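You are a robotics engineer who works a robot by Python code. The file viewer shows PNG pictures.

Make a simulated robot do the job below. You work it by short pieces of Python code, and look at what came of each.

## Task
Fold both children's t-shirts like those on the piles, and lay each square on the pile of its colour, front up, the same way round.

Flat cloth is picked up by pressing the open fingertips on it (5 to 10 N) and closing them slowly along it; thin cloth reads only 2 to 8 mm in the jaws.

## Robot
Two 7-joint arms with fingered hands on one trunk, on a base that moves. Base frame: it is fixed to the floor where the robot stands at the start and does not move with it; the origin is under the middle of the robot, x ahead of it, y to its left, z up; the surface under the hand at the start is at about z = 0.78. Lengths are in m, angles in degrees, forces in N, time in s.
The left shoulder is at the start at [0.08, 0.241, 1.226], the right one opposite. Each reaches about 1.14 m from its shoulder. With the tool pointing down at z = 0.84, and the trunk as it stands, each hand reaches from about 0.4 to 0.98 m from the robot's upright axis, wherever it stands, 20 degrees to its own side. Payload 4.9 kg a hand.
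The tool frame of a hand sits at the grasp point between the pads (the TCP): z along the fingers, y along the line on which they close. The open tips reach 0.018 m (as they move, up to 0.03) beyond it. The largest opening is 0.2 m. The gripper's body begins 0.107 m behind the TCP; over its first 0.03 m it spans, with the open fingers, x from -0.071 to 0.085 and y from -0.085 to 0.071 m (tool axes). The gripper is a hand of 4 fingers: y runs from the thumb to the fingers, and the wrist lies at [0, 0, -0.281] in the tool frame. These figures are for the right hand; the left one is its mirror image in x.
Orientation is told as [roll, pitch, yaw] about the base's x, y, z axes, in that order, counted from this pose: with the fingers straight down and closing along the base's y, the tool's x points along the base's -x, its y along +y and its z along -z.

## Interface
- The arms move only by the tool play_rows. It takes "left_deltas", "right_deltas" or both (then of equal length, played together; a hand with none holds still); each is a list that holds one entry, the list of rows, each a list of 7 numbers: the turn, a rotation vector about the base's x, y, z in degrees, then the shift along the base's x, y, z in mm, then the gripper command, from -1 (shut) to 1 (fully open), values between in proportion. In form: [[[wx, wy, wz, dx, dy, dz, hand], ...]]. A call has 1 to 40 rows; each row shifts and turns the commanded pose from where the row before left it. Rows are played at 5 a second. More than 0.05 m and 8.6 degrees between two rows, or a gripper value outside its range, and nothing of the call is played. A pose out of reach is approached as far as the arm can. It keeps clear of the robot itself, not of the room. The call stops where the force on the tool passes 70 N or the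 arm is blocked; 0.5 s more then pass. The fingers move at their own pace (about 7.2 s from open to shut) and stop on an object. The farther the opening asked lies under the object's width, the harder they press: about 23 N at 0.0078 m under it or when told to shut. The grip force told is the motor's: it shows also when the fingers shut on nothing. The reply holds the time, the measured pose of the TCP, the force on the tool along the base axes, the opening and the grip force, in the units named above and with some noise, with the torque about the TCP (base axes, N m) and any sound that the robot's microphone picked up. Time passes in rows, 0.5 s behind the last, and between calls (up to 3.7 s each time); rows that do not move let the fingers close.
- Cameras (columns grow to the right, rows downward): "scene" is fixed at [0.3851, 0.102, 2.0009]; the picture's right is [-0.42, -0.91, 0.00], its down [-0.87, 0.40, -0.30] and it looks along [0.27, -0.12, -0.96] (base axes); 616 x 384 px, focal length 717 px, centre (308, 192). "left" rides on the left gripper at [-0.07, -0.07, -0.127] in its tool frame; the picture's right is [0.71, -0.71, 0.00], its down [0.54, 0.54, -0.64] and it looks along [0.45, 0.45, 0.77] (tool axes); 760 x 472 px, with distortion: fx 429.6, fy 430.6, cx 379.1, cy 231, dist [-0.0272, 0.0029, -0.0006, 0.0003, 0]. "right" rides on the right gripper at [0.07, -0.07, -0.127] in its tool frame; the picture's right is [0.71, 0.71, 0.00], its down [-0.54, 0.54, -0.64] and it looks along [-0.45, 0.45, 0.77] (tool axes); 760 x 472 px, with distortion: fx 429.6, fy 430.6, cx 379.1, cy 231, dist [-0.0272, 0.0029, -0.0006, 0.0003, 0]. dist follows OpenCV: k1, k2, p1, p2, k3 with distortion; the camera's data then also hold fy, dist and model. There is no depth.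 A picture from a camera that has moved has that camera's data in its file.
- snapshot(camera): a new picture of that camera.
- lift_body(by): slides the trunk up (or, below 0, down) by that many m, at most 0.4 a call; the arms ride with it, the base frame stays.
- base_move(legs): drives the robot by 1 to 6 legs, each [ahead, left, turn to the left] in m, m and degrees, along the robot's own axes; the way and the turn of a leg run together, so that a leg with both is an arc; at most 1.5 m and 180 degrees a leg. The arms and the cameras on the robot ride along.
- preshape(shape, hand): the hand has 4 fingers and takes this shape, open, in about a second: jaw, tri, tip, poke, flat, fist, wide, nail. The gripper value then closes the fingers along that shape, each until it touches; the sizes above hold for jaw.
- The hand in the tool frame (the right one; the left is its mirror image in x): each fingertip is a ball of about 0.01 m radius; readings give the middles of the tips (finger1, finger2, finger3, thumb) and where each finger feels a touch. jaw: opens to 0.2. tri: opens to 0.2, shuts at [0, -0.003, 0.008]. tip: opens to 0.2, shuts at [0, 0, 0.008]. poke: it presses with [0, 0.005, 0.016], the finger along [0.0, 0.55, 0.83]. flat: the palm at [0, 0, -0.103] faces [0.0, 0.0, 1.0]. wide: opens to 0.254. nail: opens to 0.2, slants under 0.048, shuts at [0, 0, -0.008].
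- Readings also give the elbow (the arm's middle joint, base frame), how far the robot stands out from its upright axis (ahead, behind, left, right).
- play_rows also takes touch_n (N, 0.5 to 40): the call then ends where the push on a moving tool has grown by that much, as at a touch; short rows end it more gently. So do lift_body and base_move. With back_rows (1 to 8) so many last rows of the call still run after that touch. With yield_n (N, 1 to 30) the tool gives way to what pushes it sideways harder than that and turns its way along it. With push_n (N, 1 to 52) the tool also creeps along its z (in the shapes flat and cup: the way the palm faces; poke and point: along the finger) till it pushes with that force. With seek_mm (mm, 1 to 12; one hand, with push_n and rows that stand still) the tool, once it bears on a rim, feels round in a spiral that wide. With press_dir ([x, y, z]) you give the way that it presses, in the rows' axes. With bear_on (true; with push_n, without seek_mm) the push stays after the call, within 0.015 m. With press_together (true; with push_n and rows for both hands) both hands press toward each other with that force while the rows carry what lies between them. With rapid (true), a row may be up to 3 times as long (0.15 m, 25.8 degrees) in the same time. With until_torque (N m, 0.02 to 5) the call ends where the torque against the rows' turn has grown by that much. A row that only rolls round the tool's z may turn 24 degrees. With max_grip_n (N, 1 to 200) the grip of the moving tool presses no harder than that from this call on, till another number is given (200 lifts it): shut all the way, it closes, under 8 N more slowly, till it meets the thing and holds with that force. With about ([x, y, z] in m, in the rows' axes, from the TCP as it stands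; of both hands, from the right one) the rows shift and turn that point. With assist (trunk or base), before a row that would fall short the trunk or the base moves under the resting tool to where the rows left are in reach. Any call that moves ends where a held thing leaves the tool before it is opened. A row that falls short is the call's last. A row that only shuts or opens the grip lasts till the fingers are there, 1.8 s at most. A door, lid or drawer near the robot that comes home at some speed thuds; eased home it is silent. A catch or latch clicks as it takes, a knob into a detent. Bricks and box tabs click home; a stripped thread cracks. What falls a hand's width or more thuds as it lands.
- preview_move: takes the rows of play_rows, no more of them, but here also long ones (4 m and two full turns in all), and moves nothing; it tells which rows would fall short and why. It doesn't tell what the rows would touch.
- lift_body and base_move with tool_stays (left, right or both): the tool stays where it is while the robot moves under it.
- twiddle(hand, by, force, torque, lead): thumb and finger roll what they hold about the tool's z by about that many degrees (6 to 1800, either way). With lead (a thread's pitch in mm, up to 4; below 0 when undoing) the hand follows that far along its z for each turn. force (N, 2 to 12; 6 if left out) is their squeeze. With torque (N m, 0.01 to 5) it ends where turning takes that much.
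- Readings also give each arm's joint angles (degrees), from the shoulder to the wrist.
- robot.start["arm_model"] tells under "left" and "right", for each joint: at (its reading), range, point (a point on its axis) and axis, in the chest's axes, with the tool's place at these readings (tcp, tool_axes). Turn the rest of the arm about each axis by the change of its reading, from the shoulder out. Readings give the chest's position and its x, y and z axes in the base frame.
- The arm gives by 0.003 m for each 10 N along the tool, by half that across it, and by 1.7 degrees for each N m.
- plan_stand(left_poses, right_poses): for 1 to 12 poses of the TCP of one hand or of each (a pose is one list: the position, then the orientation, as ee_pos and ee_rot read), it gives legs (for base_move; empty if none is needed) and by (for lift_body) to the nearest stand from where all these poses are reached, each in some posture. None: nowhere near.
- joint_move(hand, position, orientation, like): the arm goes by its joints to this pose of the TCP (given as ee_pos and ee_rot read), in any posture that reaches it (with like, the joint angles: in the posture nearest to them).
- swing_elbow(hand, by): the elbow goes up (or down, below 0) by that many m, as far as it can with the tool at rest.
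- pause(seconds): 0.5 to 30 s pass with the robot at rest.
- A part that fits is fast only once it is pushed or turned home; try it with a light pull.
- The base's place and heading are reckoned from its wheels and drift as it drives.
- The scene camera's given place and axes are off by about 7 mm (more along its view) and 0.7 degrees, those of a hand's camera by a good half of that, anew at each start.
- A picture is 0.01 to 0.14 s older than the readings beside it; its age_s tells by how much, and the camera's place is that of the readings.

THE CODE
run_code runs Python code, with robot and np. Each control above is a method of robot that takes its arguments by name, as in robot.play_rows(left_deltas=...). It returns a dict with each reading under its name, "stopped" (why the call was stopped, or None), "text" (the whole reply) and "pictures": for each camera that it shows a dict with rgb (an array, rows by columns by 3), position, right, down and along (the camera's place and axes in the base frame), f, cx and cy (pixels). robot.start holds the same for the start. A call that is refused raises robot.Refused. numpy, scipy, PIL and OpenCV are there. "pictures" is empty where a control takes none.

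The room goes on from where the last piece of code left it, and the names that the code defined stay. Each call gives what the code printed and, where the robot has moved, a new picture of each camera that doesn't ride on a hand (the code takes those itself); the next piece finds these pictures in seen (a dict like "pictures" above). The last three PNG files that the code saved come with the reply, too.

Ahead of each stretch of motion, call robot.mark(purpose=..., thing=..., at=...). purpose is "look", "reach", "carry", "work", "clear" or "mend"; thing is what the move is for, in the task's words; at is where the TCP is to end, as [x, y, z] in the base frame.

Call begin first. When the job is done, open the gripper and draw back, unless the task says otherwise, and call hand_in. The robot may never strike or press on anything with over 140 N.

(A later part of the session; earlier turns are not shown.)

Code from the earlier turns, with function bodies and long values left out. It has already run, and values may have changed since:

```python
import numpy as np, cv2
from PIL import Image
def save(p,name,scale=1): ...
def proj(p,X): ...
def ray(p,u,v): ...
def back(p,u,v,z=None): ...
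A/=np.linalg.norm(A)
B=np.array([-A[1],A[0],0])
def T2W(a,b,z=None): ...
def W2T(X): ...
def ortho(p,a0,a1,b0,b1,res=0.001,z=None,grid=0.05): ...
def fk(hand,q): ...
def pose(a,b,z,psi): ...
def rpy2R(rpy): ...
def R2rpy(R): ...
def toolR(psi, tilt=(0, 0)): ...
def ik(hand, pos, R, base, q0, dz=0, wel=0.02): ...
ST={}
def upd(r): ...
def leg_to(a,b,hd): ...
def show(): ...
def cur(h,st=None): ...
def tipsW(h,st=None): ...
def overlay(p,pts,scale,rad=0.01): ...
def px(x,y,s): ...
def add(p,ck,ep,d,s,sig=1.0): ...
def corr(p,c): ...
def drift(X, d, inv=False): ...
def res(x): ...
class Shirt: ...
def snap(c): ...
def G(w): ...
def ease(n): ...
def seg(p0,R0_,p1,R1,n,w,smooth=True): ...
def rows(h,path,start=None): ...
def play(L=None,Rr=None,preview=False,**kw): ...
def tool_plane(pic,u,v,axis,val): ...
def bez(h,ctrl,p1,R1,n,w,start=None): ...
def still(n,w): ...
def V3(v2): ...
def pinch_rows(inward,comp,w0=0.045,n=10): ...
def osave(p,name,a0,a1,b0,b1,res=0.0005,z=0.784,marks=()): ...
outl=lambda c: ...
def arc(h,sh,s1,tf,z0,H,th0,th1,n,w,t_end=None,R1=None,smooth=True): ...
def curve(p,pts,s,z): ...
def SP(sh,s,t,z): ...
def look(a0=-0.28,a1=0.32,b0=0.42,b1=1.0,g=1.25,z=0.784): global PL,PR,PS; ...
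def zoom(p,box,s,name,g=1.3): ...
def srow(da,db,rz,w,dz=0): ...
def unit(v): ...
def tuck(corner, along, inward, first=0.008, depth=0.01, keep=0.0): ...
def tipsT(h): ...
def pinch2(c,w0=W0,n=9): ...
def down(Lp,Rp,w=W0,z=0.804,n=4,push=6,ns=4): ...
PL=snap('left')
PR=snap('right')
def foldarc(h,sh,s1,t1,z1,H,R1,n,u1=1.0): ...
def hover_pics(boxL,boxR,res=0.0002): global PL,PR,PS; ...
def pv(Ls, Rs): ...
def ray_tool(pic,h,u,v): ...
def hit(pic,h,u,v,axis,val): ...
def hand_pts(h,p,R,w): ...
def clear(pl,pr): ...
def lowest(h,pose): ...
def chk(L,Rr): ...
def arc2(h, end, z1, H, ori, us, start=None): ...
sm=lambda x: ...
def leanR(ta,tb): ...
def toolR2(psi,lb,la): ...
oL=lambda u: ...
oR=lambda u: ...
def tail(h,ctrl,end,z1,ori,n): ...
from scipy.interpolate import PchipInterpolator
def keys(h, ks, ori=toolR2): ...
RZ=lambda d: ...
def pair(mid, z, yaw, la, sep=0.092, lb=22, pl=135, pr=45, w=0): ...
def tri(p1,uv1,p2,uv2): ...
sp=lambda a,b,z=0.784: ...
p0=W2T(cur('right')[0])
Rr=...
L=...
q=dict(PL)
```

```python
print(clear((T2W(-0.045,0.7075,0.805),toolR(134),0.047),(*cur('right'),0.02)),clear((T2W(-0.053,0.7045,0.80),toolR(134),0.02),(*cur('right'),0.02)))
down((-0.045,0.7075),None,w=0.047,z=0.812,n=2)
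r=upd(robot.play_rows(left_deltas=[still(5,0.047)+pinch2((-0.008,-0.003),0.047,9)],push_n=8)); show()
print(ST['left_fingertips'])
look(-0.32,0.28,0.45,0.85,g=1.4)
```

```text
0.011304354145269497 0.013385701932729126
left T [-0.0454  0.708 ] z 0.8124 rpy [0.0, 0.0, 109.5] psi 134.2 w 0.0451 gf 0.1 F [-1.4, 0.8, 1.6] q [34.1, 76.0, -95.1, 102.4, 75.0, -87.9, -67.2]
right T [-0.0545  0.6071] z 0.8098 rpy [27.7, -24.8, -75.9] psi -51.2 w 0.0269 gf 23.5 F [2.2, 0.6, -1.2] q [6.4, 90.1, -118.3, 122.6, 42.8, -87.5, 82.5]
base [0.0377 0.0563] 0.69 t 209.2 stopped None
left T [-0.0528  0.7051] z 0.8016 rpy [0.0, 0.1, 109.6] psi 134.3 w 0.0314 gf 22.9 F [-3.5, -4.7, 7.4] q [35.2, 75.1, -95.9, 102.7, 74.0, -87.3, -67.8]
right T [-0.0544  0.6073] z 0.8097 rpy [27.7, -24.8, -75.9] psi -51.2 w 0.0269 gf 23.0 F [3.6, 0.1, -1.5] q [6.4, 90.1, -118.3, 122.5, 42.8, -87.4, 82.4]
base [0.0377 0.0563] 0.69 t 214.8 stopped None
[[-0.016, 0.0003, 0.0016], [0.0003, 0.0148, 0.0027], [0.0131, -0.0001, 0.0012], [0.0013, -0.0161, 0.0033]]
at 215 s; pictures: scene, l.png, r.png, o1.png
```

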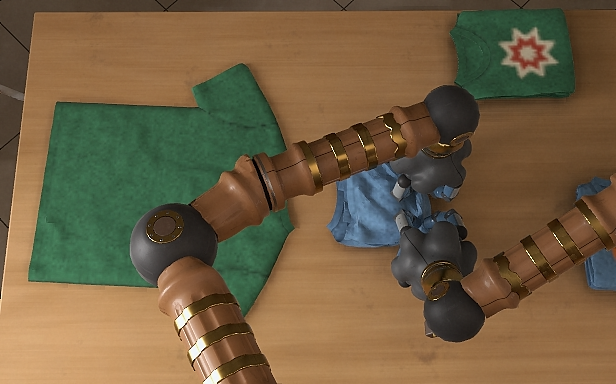

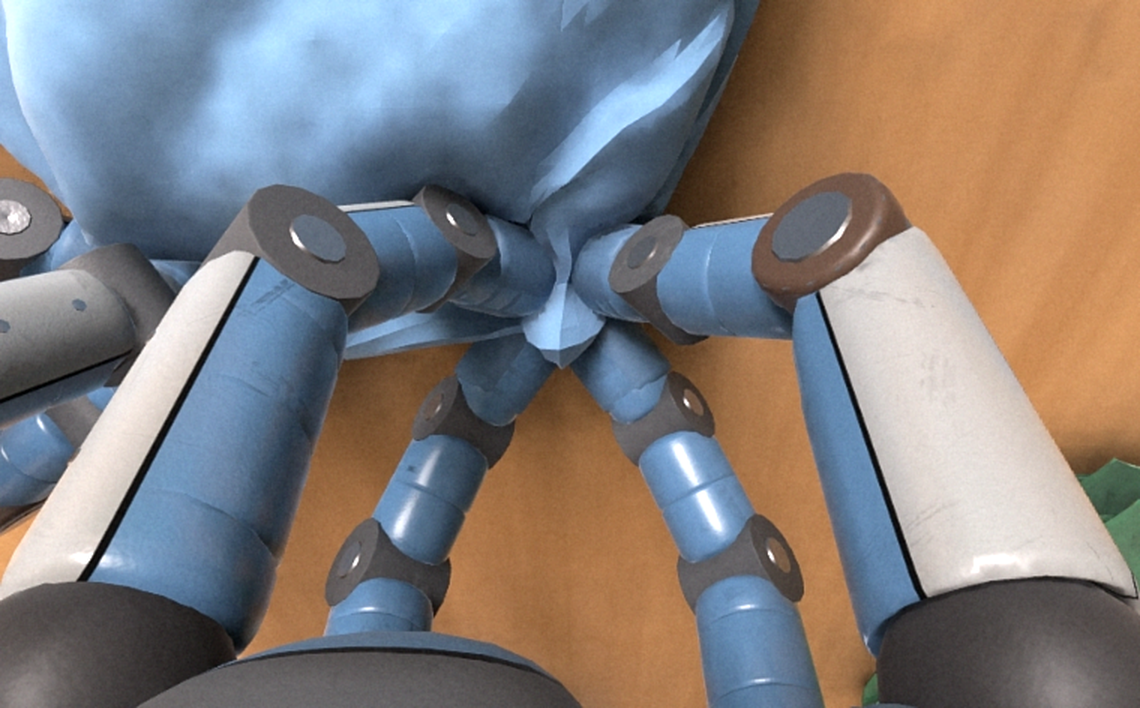

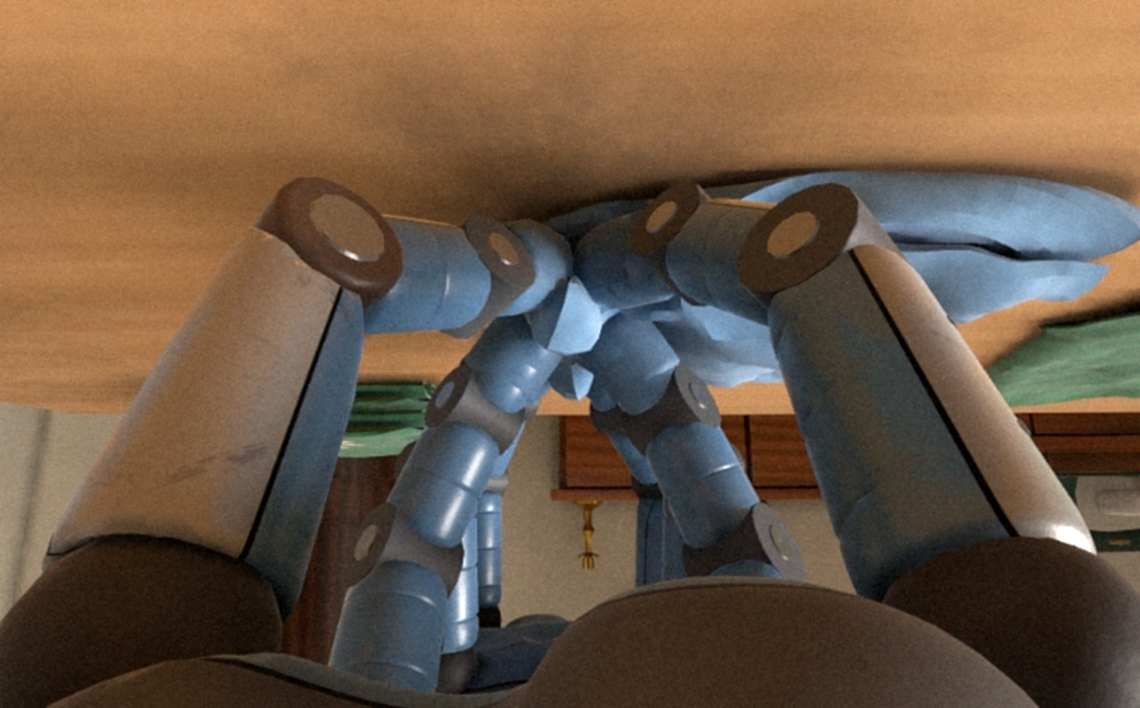

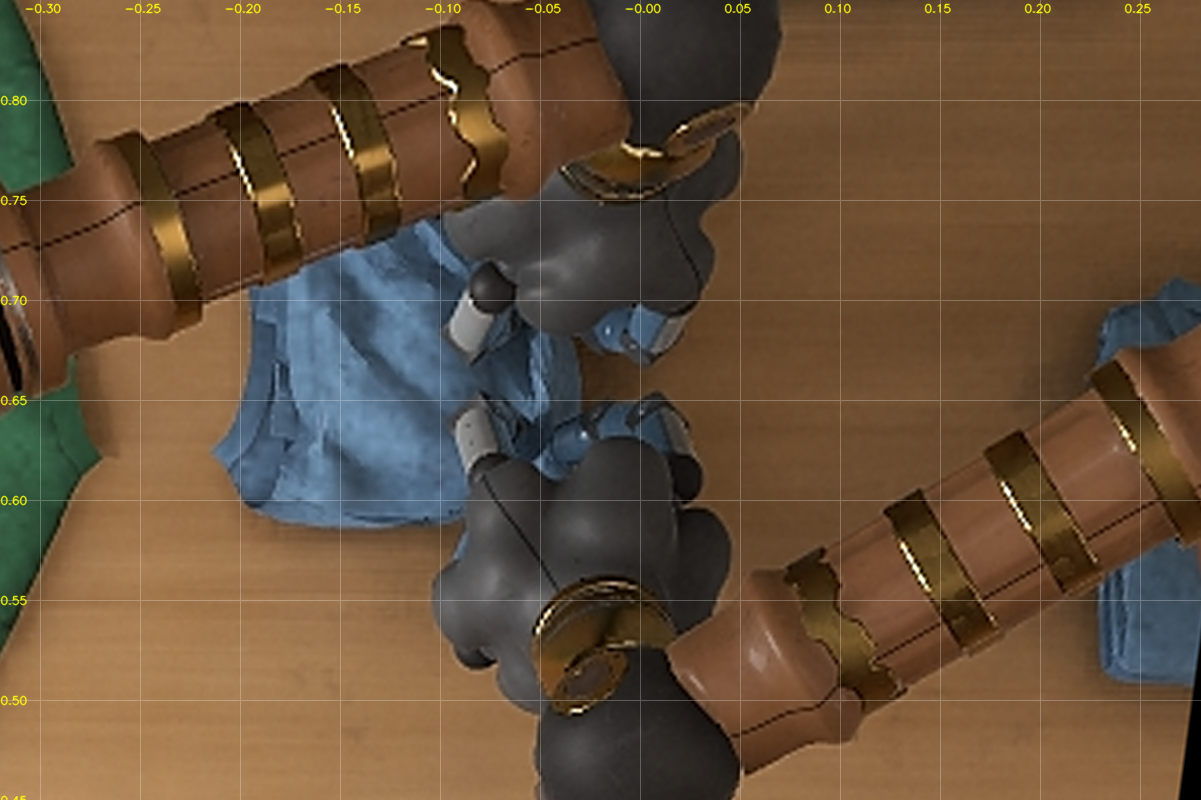

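```python
def pkeys(ks,pl=135,pr=-45):
    # ks: (row, mid a, mid b, z, yaw, la, sep, lbL, lbR, dzR, w)
    ks=np.array(ks,float); f=PchipInterpolator(ks[:,0],ks[:,1:],axis=0); L=[];Rr=[]
    for a,b,z,yaw,la,sep,l1,l2,dz,w in f(np.arange(1,int(ks[-1,0])+1)):
        e=np.array([-np.sin(np.radians(yaw)),np.cos(np.radians(yaw))]); m=np.array([a,b])
        L.append((T2W(*(m+e*sep/2),z),RZ(yaw)@toolR2(pl,l1,la),w)); Rr.append((T2W(*(m-e*sep/2),z+dz),RZ(yaw)@toolR2(pr,l2,la),w))
    return L,Rr
def chk2(L,Rr): chk([(p,R,max(w,0.02)) for p,R,w in L],[(p,R,max(w,0.02)) for p,R,w in Rr])
L,Rr=pkeys([(0,-0.0536,0.656,0.8016,0,0,0.098,0,-37,0.008,0),(3,-0.054,0.656,0.820,0,-3,0.096,9,-33,0.004,0),(8,-0.052,0.657,0.885,0,-14,0.095,22,-22,0,0),(13,-0.035,0.662,0.965,3,-25,0.095,22,-22,0,0),(17,0.0,0.672,1.005,10,-30,0.095,22,-22,0,0)],pl=134.5)
chk2(L,Rr)
r=play(L,Rr,preview=True)
assert 'every row is in reach' in r['text']
robot.mark(purpose='carry',thing='blue t-shirt to the blue pile',at=[float(x) for x in T2W(0.306,0.55,0.85)])
r=play(L,Rr)
look(-0.25,0.35,0.45,0.9,g=1.4)
```

```text
clear [0.015, 0.016, 0.017, 0.018, 0.018, 0.018, 0.018, 0.018, 0.018, 0.018, 0.018, 0.018, 0.018, 0.018, 0.018, 0.018, 0.018]
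low L 0.787 R 0.788
left max step 4.1 17.6
right max step 3.7 17.8
every row is in reach
left fingertips at the last pose, as now bent (base frame): [[0.649, -0.278, 0.998], [0.644, -0.297, 1.008], [0.662, -0.304, 1.002], [0.668, -0.288, 0.99]]
right fingertips at the last pose, as now bent (base frame): [[0.558, -0.261, 0.994], [0.578, -0.263, 1.001], [0.573, -0.281, 1.011], [0.553, -0.279, 1.004]]
left T [-0.0091  0.7196] z 1.0014 rpy [35.8, 7.7, 116.0] psi 140.7 w 0.0272 gf 22.7 F [-3.5, 0.5, -0.8] q [36.7, 74.8, -73.4, 91.4, 108.2, -91.2, -77.0]
right T [0.008  0.6249] z 1.0048 rpy [-8.5, -36.0, -50.9] psi -26.2 w 0.0266 gf 22.6 F [2.3, 1.8, -2.7] q [6.5, 108.7, -103.4, 117.5, 82.0, -102.0, 47.9]
base [0.0377 0.0563] 0.69 t 218.9 stopped None
at 219 s; pictures: scene, l.png, r.png, o1.png
```

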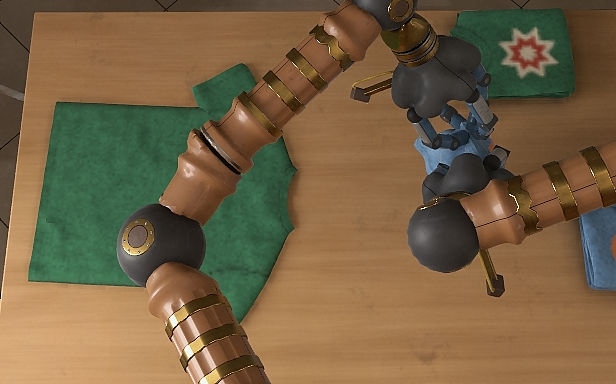

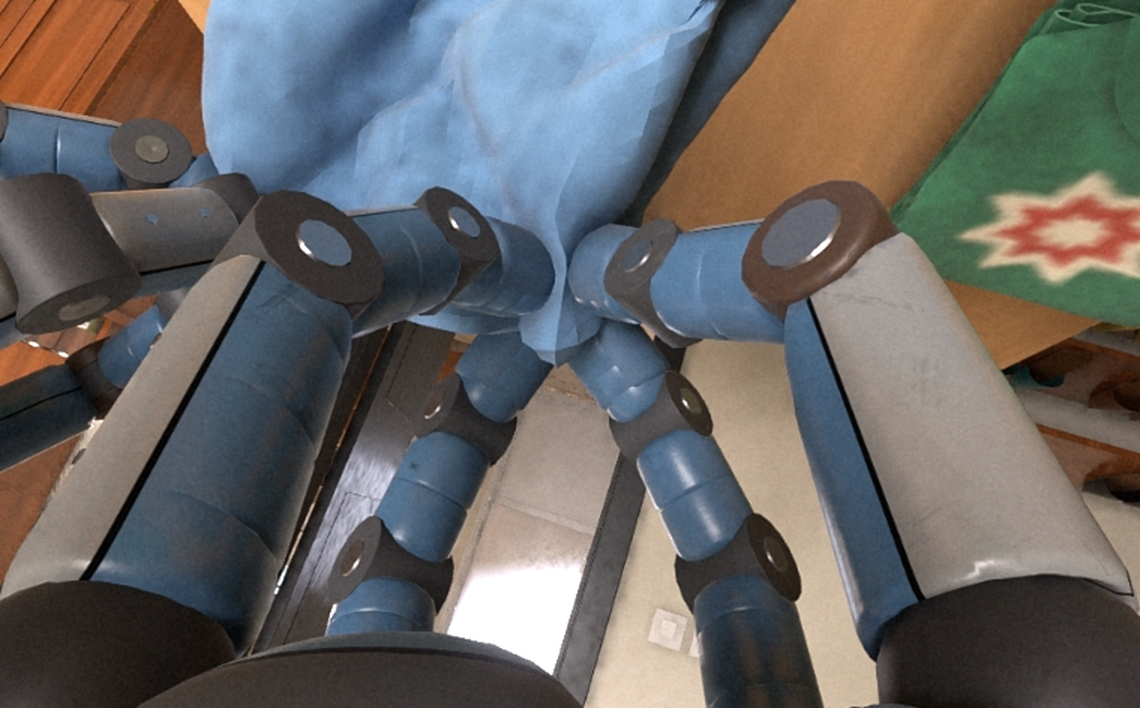

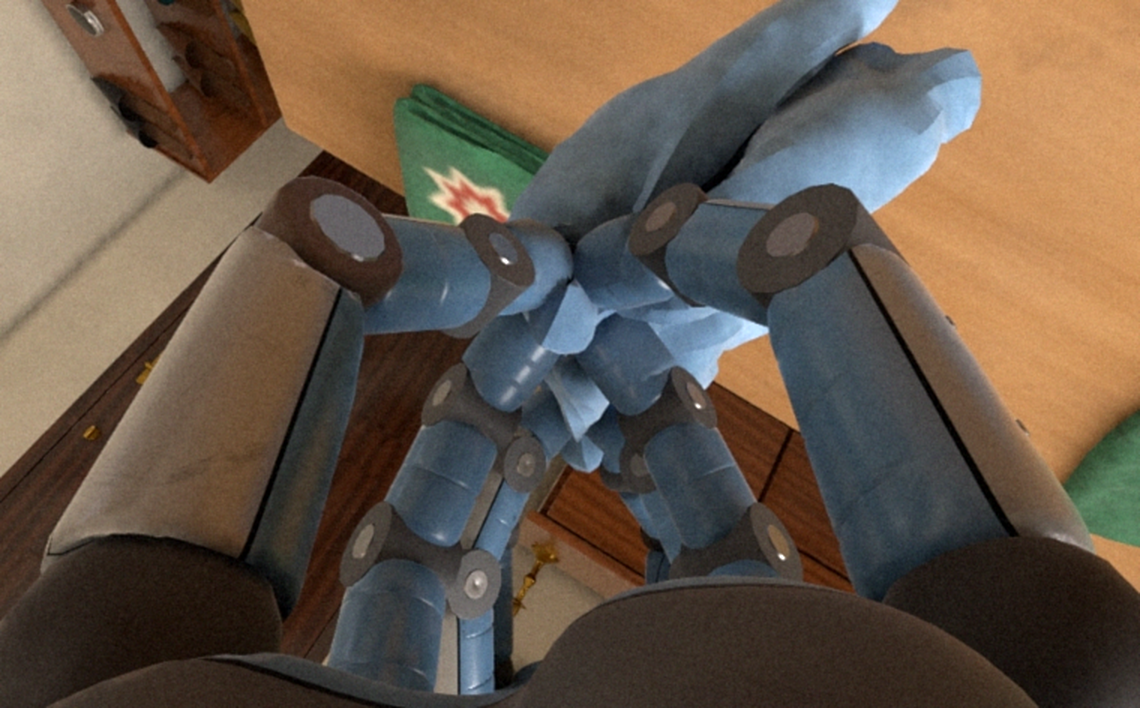

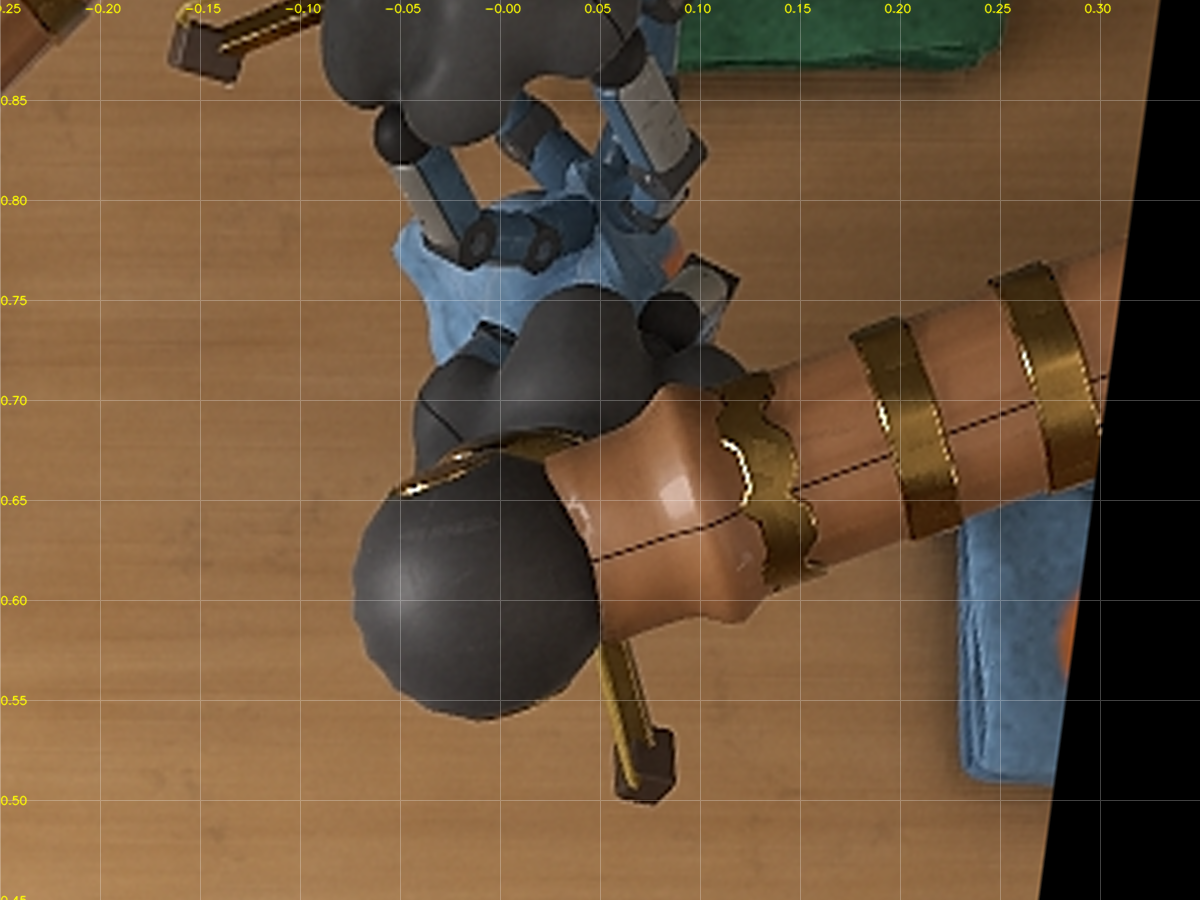

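```python
def overlay(pic,lines,name,g=1.4,s=1.5):
    im=np.ascontiguousarray(np.array(Image.fromarray(np.clip(pic['rgb']*g,0,255).astype(np.uint8)).resize((int(pic['rgb'].shape[1]*s),int(pic['rgb'].shape[0]*s)),Image.LANCZOS)))
    for pts,col in lines:
        uv=(proj(pic,np.array(pts))*s); uv=uv[np.abs(uv).max(1)<5000].round().astype(np.int32)
        cv2.polylines(im,[uv],False,col,1,cv2.LINE_AA)
        for p in uv: cv2.circle(im,tuple(int(x) for x in p),3,col,-1)
    Image.fromarray(im).save(name)
def fan(yaw,angs=(0,15,30,45),off=0.03,Ln=0.16):
    pR=cur('right')[0]; pL=cur('left')[0]; e=(pL-pR)/np.linalg.norm(pL-pR); f=RZ(yaw)@(-A); out=[]
    cols=[(255,0,0),(255,255,0),(0,255,0),(255,0,255),(0,255,255)]
    for ang,c in zip(angs,cols):
        d=np.sin(np.radians(ang))*f+np.cos(np.radians(ang))*np.array([0,0,-1])
        out.append(([pR+d*s_-e*off*min(1,s_/0.06) for s_ in np.arange(0,Ln+0.001,0.02)],c))
    return out
overlay(PR,fan(10),'r.png')
```

```text
at 219 s; pictures: r.png
```

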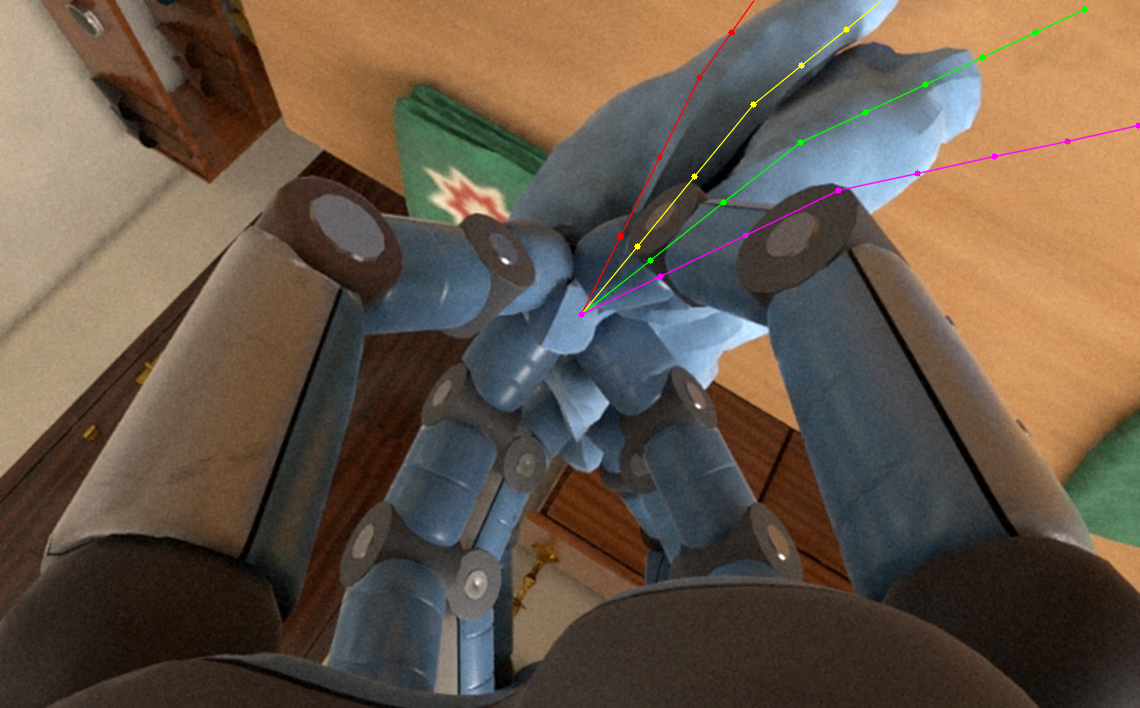

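```python
q=dict(PL); q['rgb']=np.clip(PL['rgb']*1.5,0,255)
im=ortho(q,-1.0,2.6,-1.8,1.8,0.003,0.0); print(im.shape)
Image.fromarray(im).save('f1.png')
for uv in [(560,395),(410,330),(640,345),(160,20),(20,100),(60,380),(300,500)]:
    X=back(PL,uv[0]/1.5,uv[1]/1.5,0.0); print(uv,W2T(X).round(2),ray(PL,uv[0]/1.5,uv[1]/1.5).round(2))
print(ST['stands out'])
```

```text
(1200, 1200, 3)
(560, 395) [4.51 0.14] [-0.52 -0.83 -0.22]
(410, 330) [ 3.95 -0.92] [-0.73 -0.69 -0.24]
(640, 345) [2.9  0.65] [-0.42 -0.85 -0.33]
(160, 20) [ 1.27 -0.94] [-1.13 -0.32 -0.56]
(20, 100) [ 2.05 -2.27] [-1.3  -0.27 -0.38]
(60, 380) [-198.01  188.22] [-1.19 -0.48  0.  ]
(300, 500) [-19.39   9.65] [-0.84 -0.72  0.06]
[0.81, 0.3, 0.56, 0.33]
at 219 s; pictures: f1.png
```

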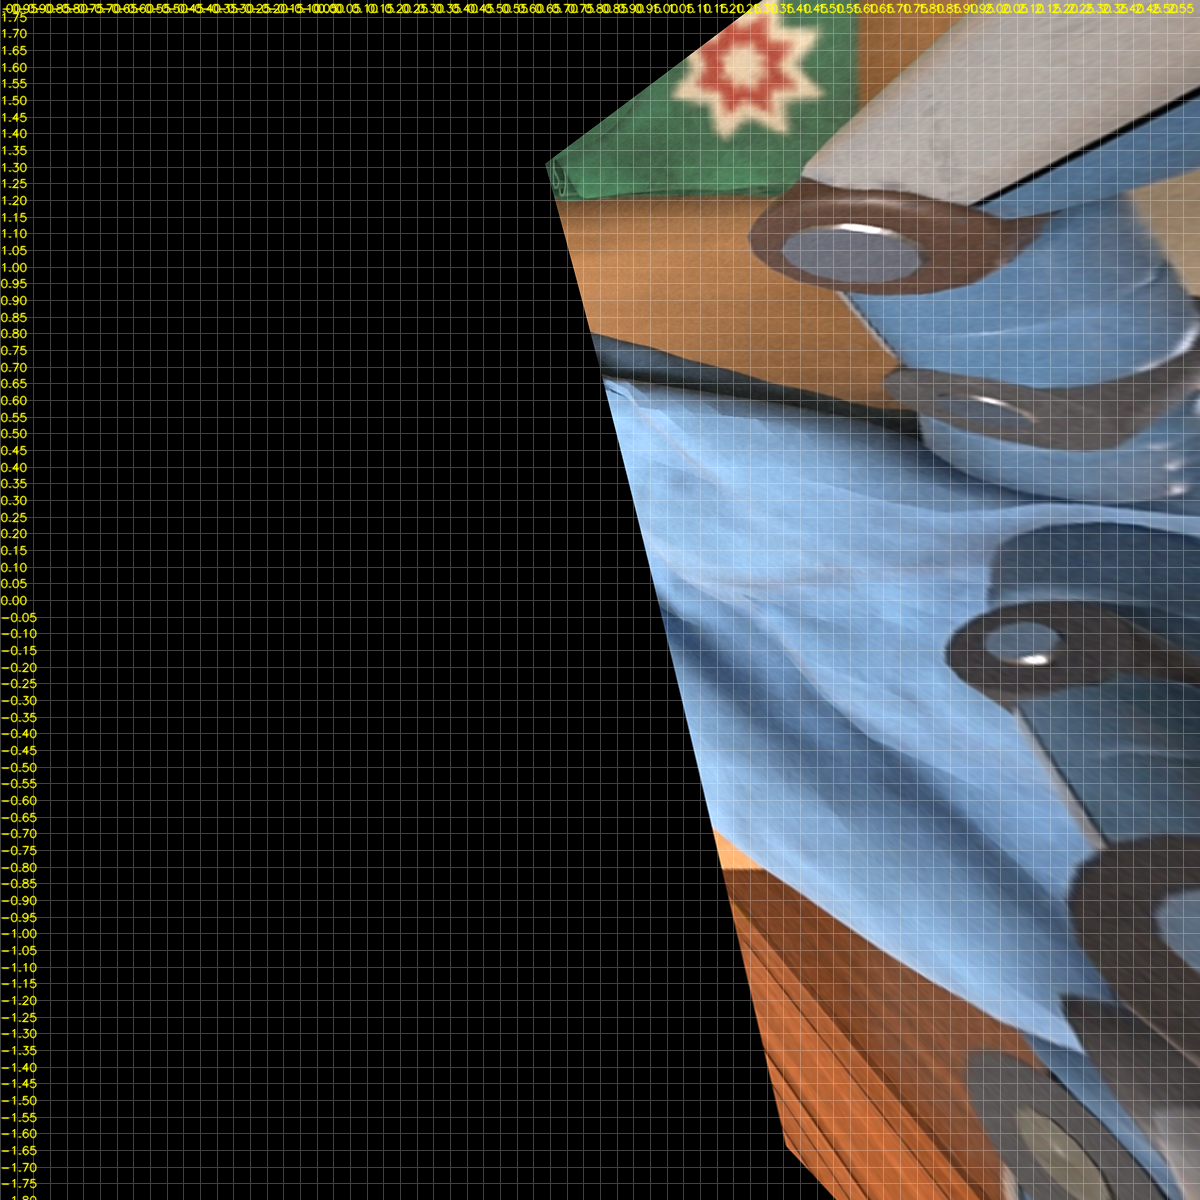

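```python
def camat(h,ab,z,rpy):
    pic=PL if h=='left' else PR
    p,R=cur(h); p1=T2W(*ab,z); R1=rpy2R(rpy); M=R1@R.T
    q=dict(pic); q['position']=p1+M@(np.array(pic['position'])-p)
    for k in ('right','down','along'): q[k]=M@np.array(pic[k])
    return q
c173=camat('left',(0.1344,0.6934),0.8074,[29.7,-23.5,100.5]); c177=camat('left',(-0.0096,0.7026),0.9061,[27.7,-1.9,104.2]); c186=camat('left',(-0.1379,0.7121),0.8397,[46.9,19.8,108.7])
print(tri(c173,np.array((117,327))/1.5,c177,np.array((70,322))/1.5))
print(tri(c173,np.array((57,365))/1.5,c177,np.array((55,455))/1.5))
for c,uvs in [(c173,[(117,327),(57,365),(180,265),(130,490),(20,420),(340,520),(420,600)]),(c177,[(70,322),(200,250),(55,455),(340,480),(480,500),(600,560)]),(c186,[(80,305),(40,450),(90,430)])]:
    print('cam',W2T(c['position']).round(2),round(c['position'][2],2))
    for uv in uvs:
        d=ray(c,uv[0]/1.5,uv[1]/1.5); d=d/np.linalg.norm(d); print(uv,'dir',np.round([d@A,d@B,d[2]],2),'floor',W2T(back(c,uv[0]/1.5,uv[1]/1.5,0.0)).round(2))
```

```text
(array([ 0.8881, -0.8386,  0.635 ]), 0.0203)
(array([ 0.4589, -0.0193,  0.895 ]), 0.0959)
cam [0.03 0.78] 0.91
(117, 327) dir [ 0.46 -0.87 -0.14] floor [ 3.01 -4.81]
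(57, 365) dir [ 0.47 -0.88 -0.06] floor [  6.72 -11.61]
(180, 265) dir [ 0.43 -0.87 -0.24] floor [ 1.62 -2.45]
(130, 490) dir [ 0.62 -0.78 -0.04] floor [ 15.2  -18.37]
(20, 420) dir [ 0.5  -0.86  0.  ] floor [-381.04  652.35]
(340, 520) dir [ 0.75 -0.63 -0.2 ] floor [ 3.4  -2.03]
(420, 600) dir [ 0.84 -0.5  -0.21] floor [ 3.71 -1.38]
cam [-0.14  0.76] 0.99
(70, 322) dir [ 0.53 -0.83 -0.19] floor [ 2.65 -3.6 ]
(200, 250) dir [ 0.55 -0.76 -0.35] floor [ 1.44 -1.41]
(55, 455) dir [ 0.61 -0.79 -0.05] floor [ 12.45 -15.78]
(340, 480) dir [ 0.81 -0.56 -0.18] floor [ 4.42 -2.38]
(480, 500) dir [ 0.89 -0.38 -0.23] floor [ 3.66 -0.86]
(600, 560) dir [ 0.96 -0.19 -0.22] floor [ 4.17 -0.11]
cam [-0.29  0.76] 0.85
(80, 305) dir [ 0.58 -0.81  0.07] floor [-6.86  9.98]
(40, 450) dir [ 0.56 -0.79  0.25] floor [-2.17  3.42]
(90, 430) dir [ 0.6  -0.77  0.22] floor [-2.57  3.69]
at 219 s; pictures: none, as the robot has not moved
```

```python
print('switch',tri(c186,np.array((805,540))/1.5,PL,np.array((667,630))/1.5))
ks=[((0.31,0.80),1.0,90,-65),((0.31,0.76),0.95,90,-65),((0.31,0.70),0.915,90,-65),((0.31,0.62),0.885,90,-62),((0.31,0.55),0.85,90,-56),((0.31,0.53),0.85,90,-25),((0.31,0.48),0.845,90,-8)]
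P=[pair(*k,pr=-45) for k in ks]
for base in [(0.2,-0.08,0),(0.26,-0.12,0)]:
    print(base)
    qL=np.array(ST['left_joint angles']);qR=np.array(ST['right_joint angles'])
    mids=[pair((base[0]-0.04+0.03*i,base[1]+0.62+0.05*i),1.0,10+20*i,-30-9*i,pr=-45) for i in range(1,4)]
    for l,rr in mids+P:
        qL,e1,el=ik('left',l[0],l[1],base,qL); qR,e2,er=ik('right',rr[0],rr[1],base,qR)
        print(qL.round(0),round(e1,3),el.round(2),qR.round(0),round(e2,3),er.round(2),round(lowest('left',l),3),round(lowest('right',rr),3))
```

```text
switch (array([1.5334, 0.9543, 1.1493]), 0.0012)
(0.2, -0.08, 0)
[ 41.  70. -72.  96. 100. -77. -62.] 0.0 [-0.3   0.35  1.08] [  14.  113. -109.  123.   68.  -93.   27.] 0.0 [0.49 0.42 1.39] 0.973 0.973
[ 44.  63. -72. 105.  80. -63. -43.] 0.0 [-0.3   0.32  1.03] [  22.  118. -116.  128.   49.  -80.   13.] 0.0 [0.55 0.39 1.42] 0.971 0.971
[ 41.  52. -70. 113.  47. -61. -20.] 0.0 [-0.26  0.3   0.96] [  33.  118. -123.  128.   22.  -62.    4.] 0.0 [0.62 0.36 1.42] 0.963 0.964
[ 23.  50. -65. 101.  12. -61.   1.] 0.0 [-0.15  0.34  0.95] [  46.  108. -122.  108.   -8.  -29.   -2.] 0.0 [0.71 0.33 1.35] 0.941 0.958
[ 26.  43. -69. 106.   7. -60.   1.] 0.0 [-0.16  0.3   0.9 ] [  48.  103. -124.  112.  -13.  -34.   -3.] 0.0 [0.73 0.33 1.31] 0.891 0.908
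[ 32.  35. -75. 113.   1. -61.   1.] 0.0 [-0.16  0.25  0.86] [  51.   99. -127.  120.  -17.  -41.   -5.] 0.0 [0.75 0.31 1.28] 0.856 0.873
[ 41.  27. -84. 122.  -4. -66.  -1.] 0.0 [-0.15  0.18  0.82] [  54.   98. -131.  129.  -19.  -47.   -7.] 0.0 [0.77 0.29 1.27] 0.834 0.845
[ 51.  24. -98. 128.  -5. -72.   1.] 0.0 [-0.16  0.14  0.81] [  55.   97. -135.  135.  -18.  -50.   -8.] 0.0 [0.78 0.28 1.26] 0.815 0.815
[ 31.  37. -74. 123.  31. -95.  14.] 0.0 [-0.16  0.26  0.87] [  41.  121. -140.  130.   12.  -17.    6.] 0.0 [0.67 0.32 1.43] 0.825 0.825
[  29.   42.  -72.  120.   50. -100.   24.] 0.0 [-0.17  0.29  0.9 ] [  51.  112. -125.  127.   90.  -25.  -68.] 0.0 [0.74 0.3  1.38] 0.822 0.822
(0.26, -0.12, 0)
[ 41.  70. -72.  96. 100. -77. -62.] 0.0 [-0.24  0.31  1.08] [  14.  113. -109.  123.   68.  -93.   27.] 0.0 [0.55 0.38 1.39] 0.973 0.973
[ 44.  63. -72. 105.  80. -63. -43.] 0.0 [-0.24  0.28  1.03] [  22.  118. -116.  128.   49.  -80.   13.] 0.0 [0.61 0.35 1.42] 0.971 0.971
[ 41.  52. -70. 113.  47. -61. -20.] 0.0 [-0.2   0.26  0.96] [  33.  118. -123.  128.   22.  -62.    4.] 0.0 [0.68 0.32 1.42] 0.963 0.964
[ 27.  51. -64.  98.  19. -55.  -5.] 0.0 [-0.12  0.3   0.96] [  36.  108. -124.  101.   -3.  -29.   -3.] 0.0 [0.72 0.33 1.34] 0.941 0.958
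[ 31.  44. -67. 103.  14. -55.  -5.] 0.0 [-0.12  0.26  0.91] [  38.  103. -125.  106.   -8.  -35.   -3.] 0.0 [0.73 0.33 1.31] 0.891 0.908
[ 37.  36. -73. 110.   8. -57.  -6.] 0.0 [-0.12  0.2   0.87] [  41.  100. -126.  114.  -12.  -43.   -4.] 0.0 [0.75 0.32 1.28] 0.856 0.873
[ 47.  28. -82. 120.   5. -62.  -8.] 0.0 [-0.12  0.14  0.83] [  43.   99. -129.  124.  -13.  -50.   -5.] 0.0 [0.77 0.31 1.27] 0.834 0.845
[ 59.  24. -95. 127.   4. -67.  -7.] 0.0 [-0.12  0.09  0.81] [  44.   97. -133.  130.  -11.  -53.   -5.] 0.0 [0.78 0.3  1.26] 0.815 0.815
[ 38.  40. -74. 120.  37. -92.   8.] 0.0 [-0.14  0.22  0.88] [  31.  121. -140.  124.   20.  -17.    6.] 0.0 [0.67 0.32 1.43] 0.825 0.825
[  36.   43.  -71.  118.   53. -100.   16.] 0.0 [-0.14  0.24  0.9 ] [  43.  109. -123.  121.   91.  -29.  -65.] 0.0 [0.76 0.3  1.36] 0.822 0.822
at 219 s; pictures: none, as the robot has not moved
```

```python
leg=leg_to(0.24,-0.11,0.7); print(leg)
r=upd(robot.base_move(legs=[leg])); show(); print(ST['left_elbow'],ST['right_elbow'])
look(-0.15,0.45,0.35,0.9,g=1.4)
```

```text
[-0.16874641701253548, -0.20023919428073478, 0.010895073971415314]
left T [0.1906 0.5565] z 1.003 rpy [35.8, 7.6, 115.9] psi 140.6 w 0.0272 gf 22.1 F [-4.0, 0.8, 1.4] q [38.4, 74.3, -72.9, 92.0, 108.8, -91.8, -78.0]
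right T [0.2087 0.4628] z 1.0059 rpy [-8.4, -35.9, -51.2] psi -26.5 w 0.0266 gf 23.0 F [3.9, 1.3, -1.9] q [4.1, 108.6, -103.6, 115.2, 82.9, -103.0, 47.5]
base [ 0.2369 -0.1011] 0.59 t 222.1 stopped None
[0.409, 0.085, 1.116] [0.178, -0.59, 1.359]
at 223 s; pictures: scene, l.png, r.png, o1.png
```

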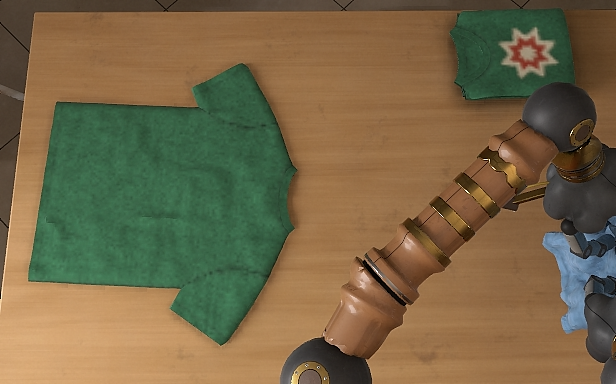

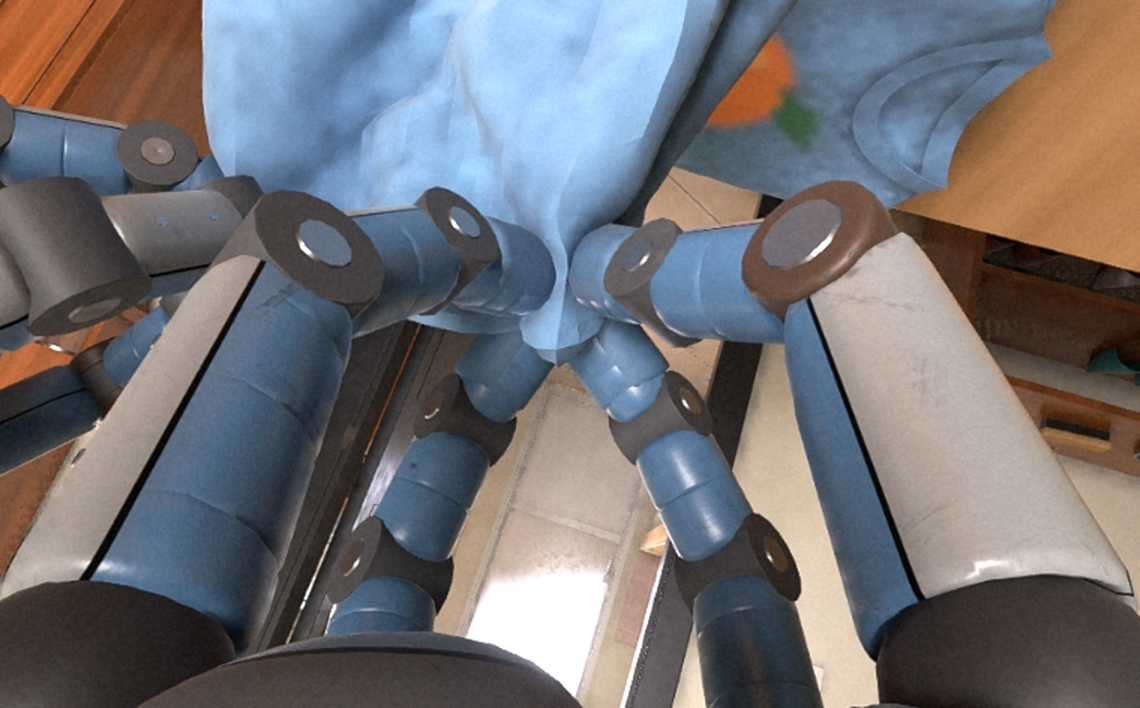

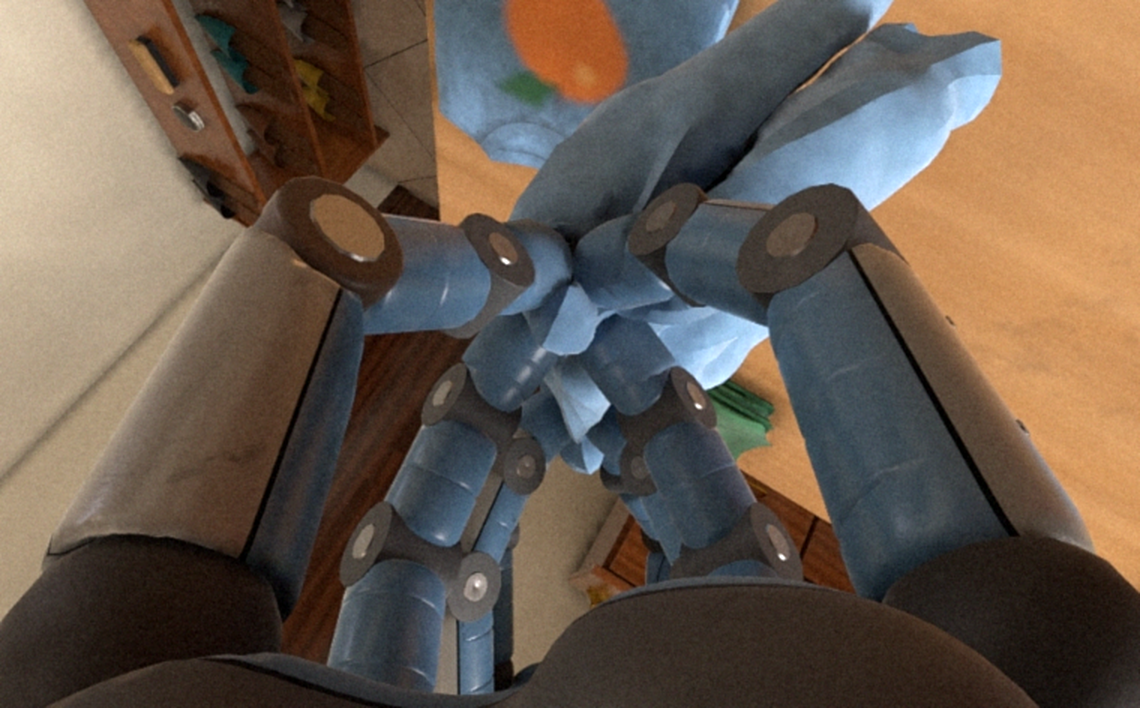

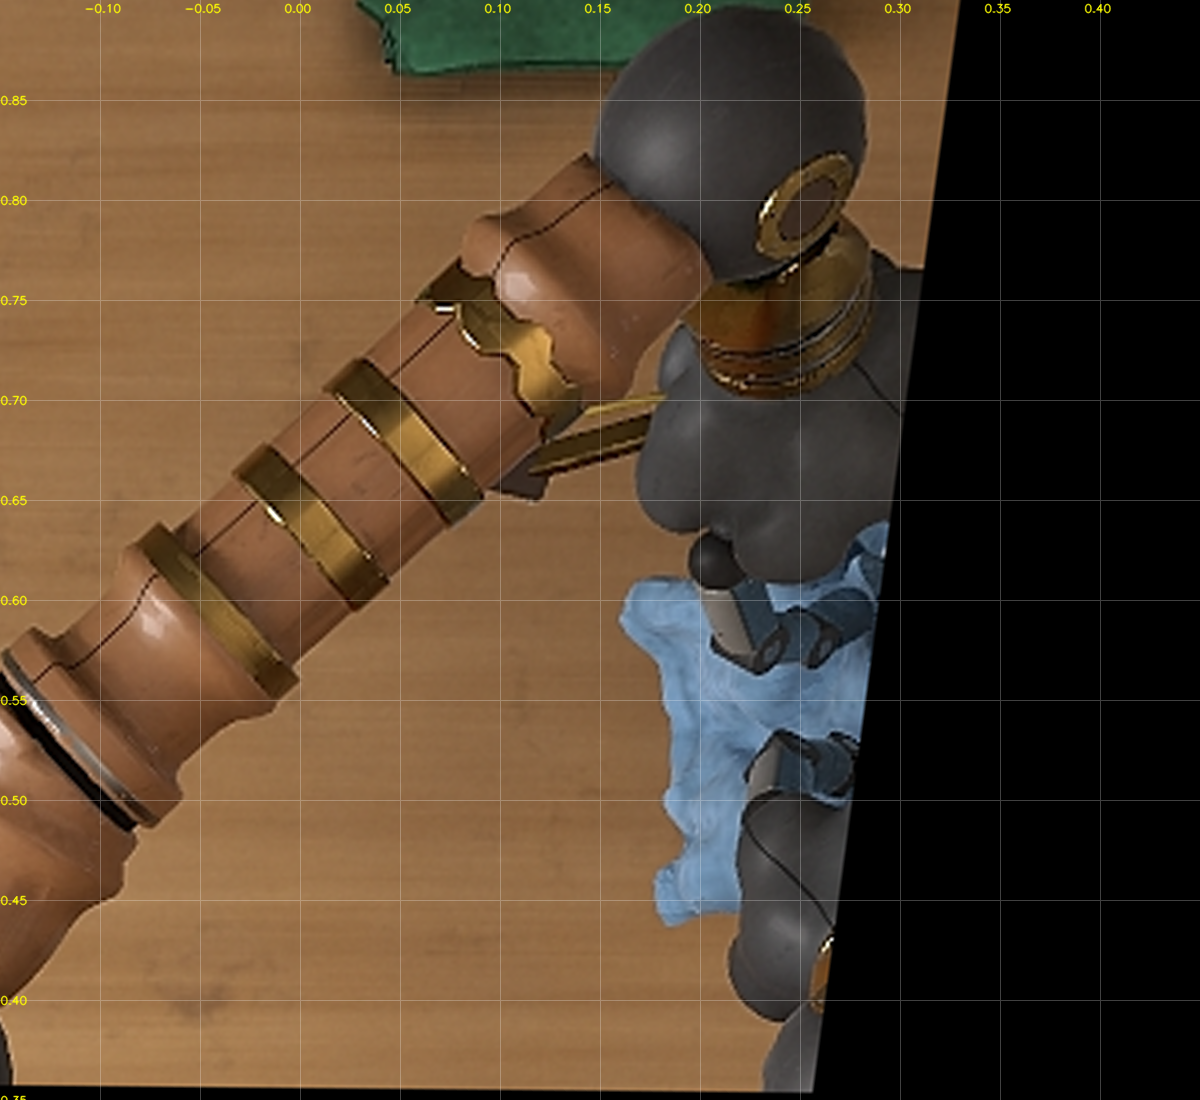

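```python
for uv in [(1052,57),(947,190),(672,165)]:
    print('L',uv,W2T(back(PL,uv[0]/1.5,uv[1]/1.5,0.809)).round(4))
for uv in [(493,162),(441,112)]:
    print('R',uv,W2T(back(PR,uv[0]/1.5,uv[1]/1.5,0.809)).round(4))
print('collar tip',tri(PL,np.array((947,190))/1.5,PR,np.array((493,162))/1.5))
print('leaf',tri(PL,np.array((798,122))/1.5,PR,np.array((527,88))/1.5))
m=(W2T(cur('left')[0])+W2T(cur('right')[0]))/2; print(m)
L,Rr=pkeys([(0,*m,1.004,10,-30,0.095,22,-22,0,0),(6,0.235,0.585,1.015,30,-42,0.095,22,-22,0,0),(12,0.285,0.71,1.02,65,-57,0.095,22,-22,0,0),(18,0.31,0.79,1.005,90,-66,0.095,22,-22,0,0)],pl=134.5)
chk2(L,Rr)
r=play(L,Rr,preview=True)
```

```text
L (1052, 57) [0.2541 0.7035]
L (947, 190) [0.3518 0.7095]
L (672, 165) [0.3929 0.5573]
R (493, 162) [0.3514 0.7153]
R (441, 112) [0.3975 0.6937]
collar tip (array([0.3483, 0.7083, 0.8128]), 0.0018)
leaf (array([0.3261, 0.6197, 0.8126]), 0.004)
[0.1996 0.5096]
clear [0.018, 0.018, 0.018, 0.018, 0.018, 0.018, 0.018, 0.018, 0.018, 0.018, 0.018, 0.018, 0.018, 0.018, 0.018, 0.018, 0.018, 0.018]
low L 0.943 R 0.961
left max step 7.0 20.1
right max step 7.0 29.9
every row is in reach
left fingertips at the last pose, as now bent (base frame): [[0.599, -0.576, 0.997], [0.607, -0.58, 1.015], [0.62, -0.565, 1.011], [0.614, -0.561, 0.992]]
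right fingertips at the last pose, as now bent (base frame): [[0.567, -0.662, 0.994], [0.569, -0.642, 0.997], [0.578, -0.645, 1.016], [0.576, -0.666, 1.012]]
at 224 s; pictures: scene
```

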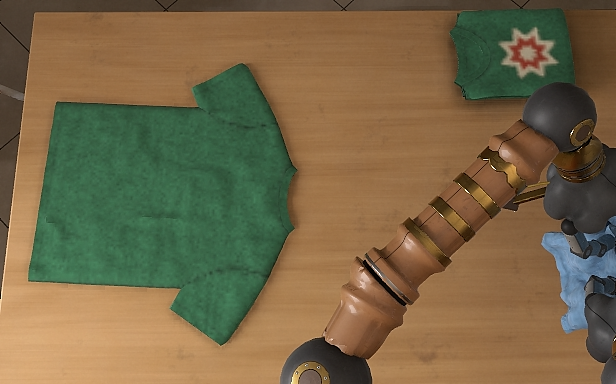

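```python
r=play(L,Rr); print(ST['left_elbow'],ST['right_elbow'])
look(-0.05,0.45,0.45,0.95,g=1.4)
overlay(PR,fan(90,(-15,0,15,30)),'r.png')
```

```text
left T [0.2618 0.7897] z 1.0051 rpy [63.3, 33.2, -154.0] psi -129.3 w 0.0266 gf 22.8 F [-1.5, -0.4, 0.4] q [31.6, 52.1, -69.4, 103.1, 17.6, -54.9, 0.4]
right T [0.3562 0.7899] z 1.0049 rpy [-55.3, -48.7, 61.5] psi 86.2 w 0.0263 gf 23.0 F [4.0, 1.2, -2.7] q [41.9, 103.1, -116.3, 107.1, 4.2, -34.8, -18.5]
base [ 0.2369 -0.1011] 0.59 t 228.0 stopped None
[0.343, 0.026, 0.962] [-0.005, -0.81, 1.309]
at 229 s; pictures: scene, l.png, o1.png, r.png
```

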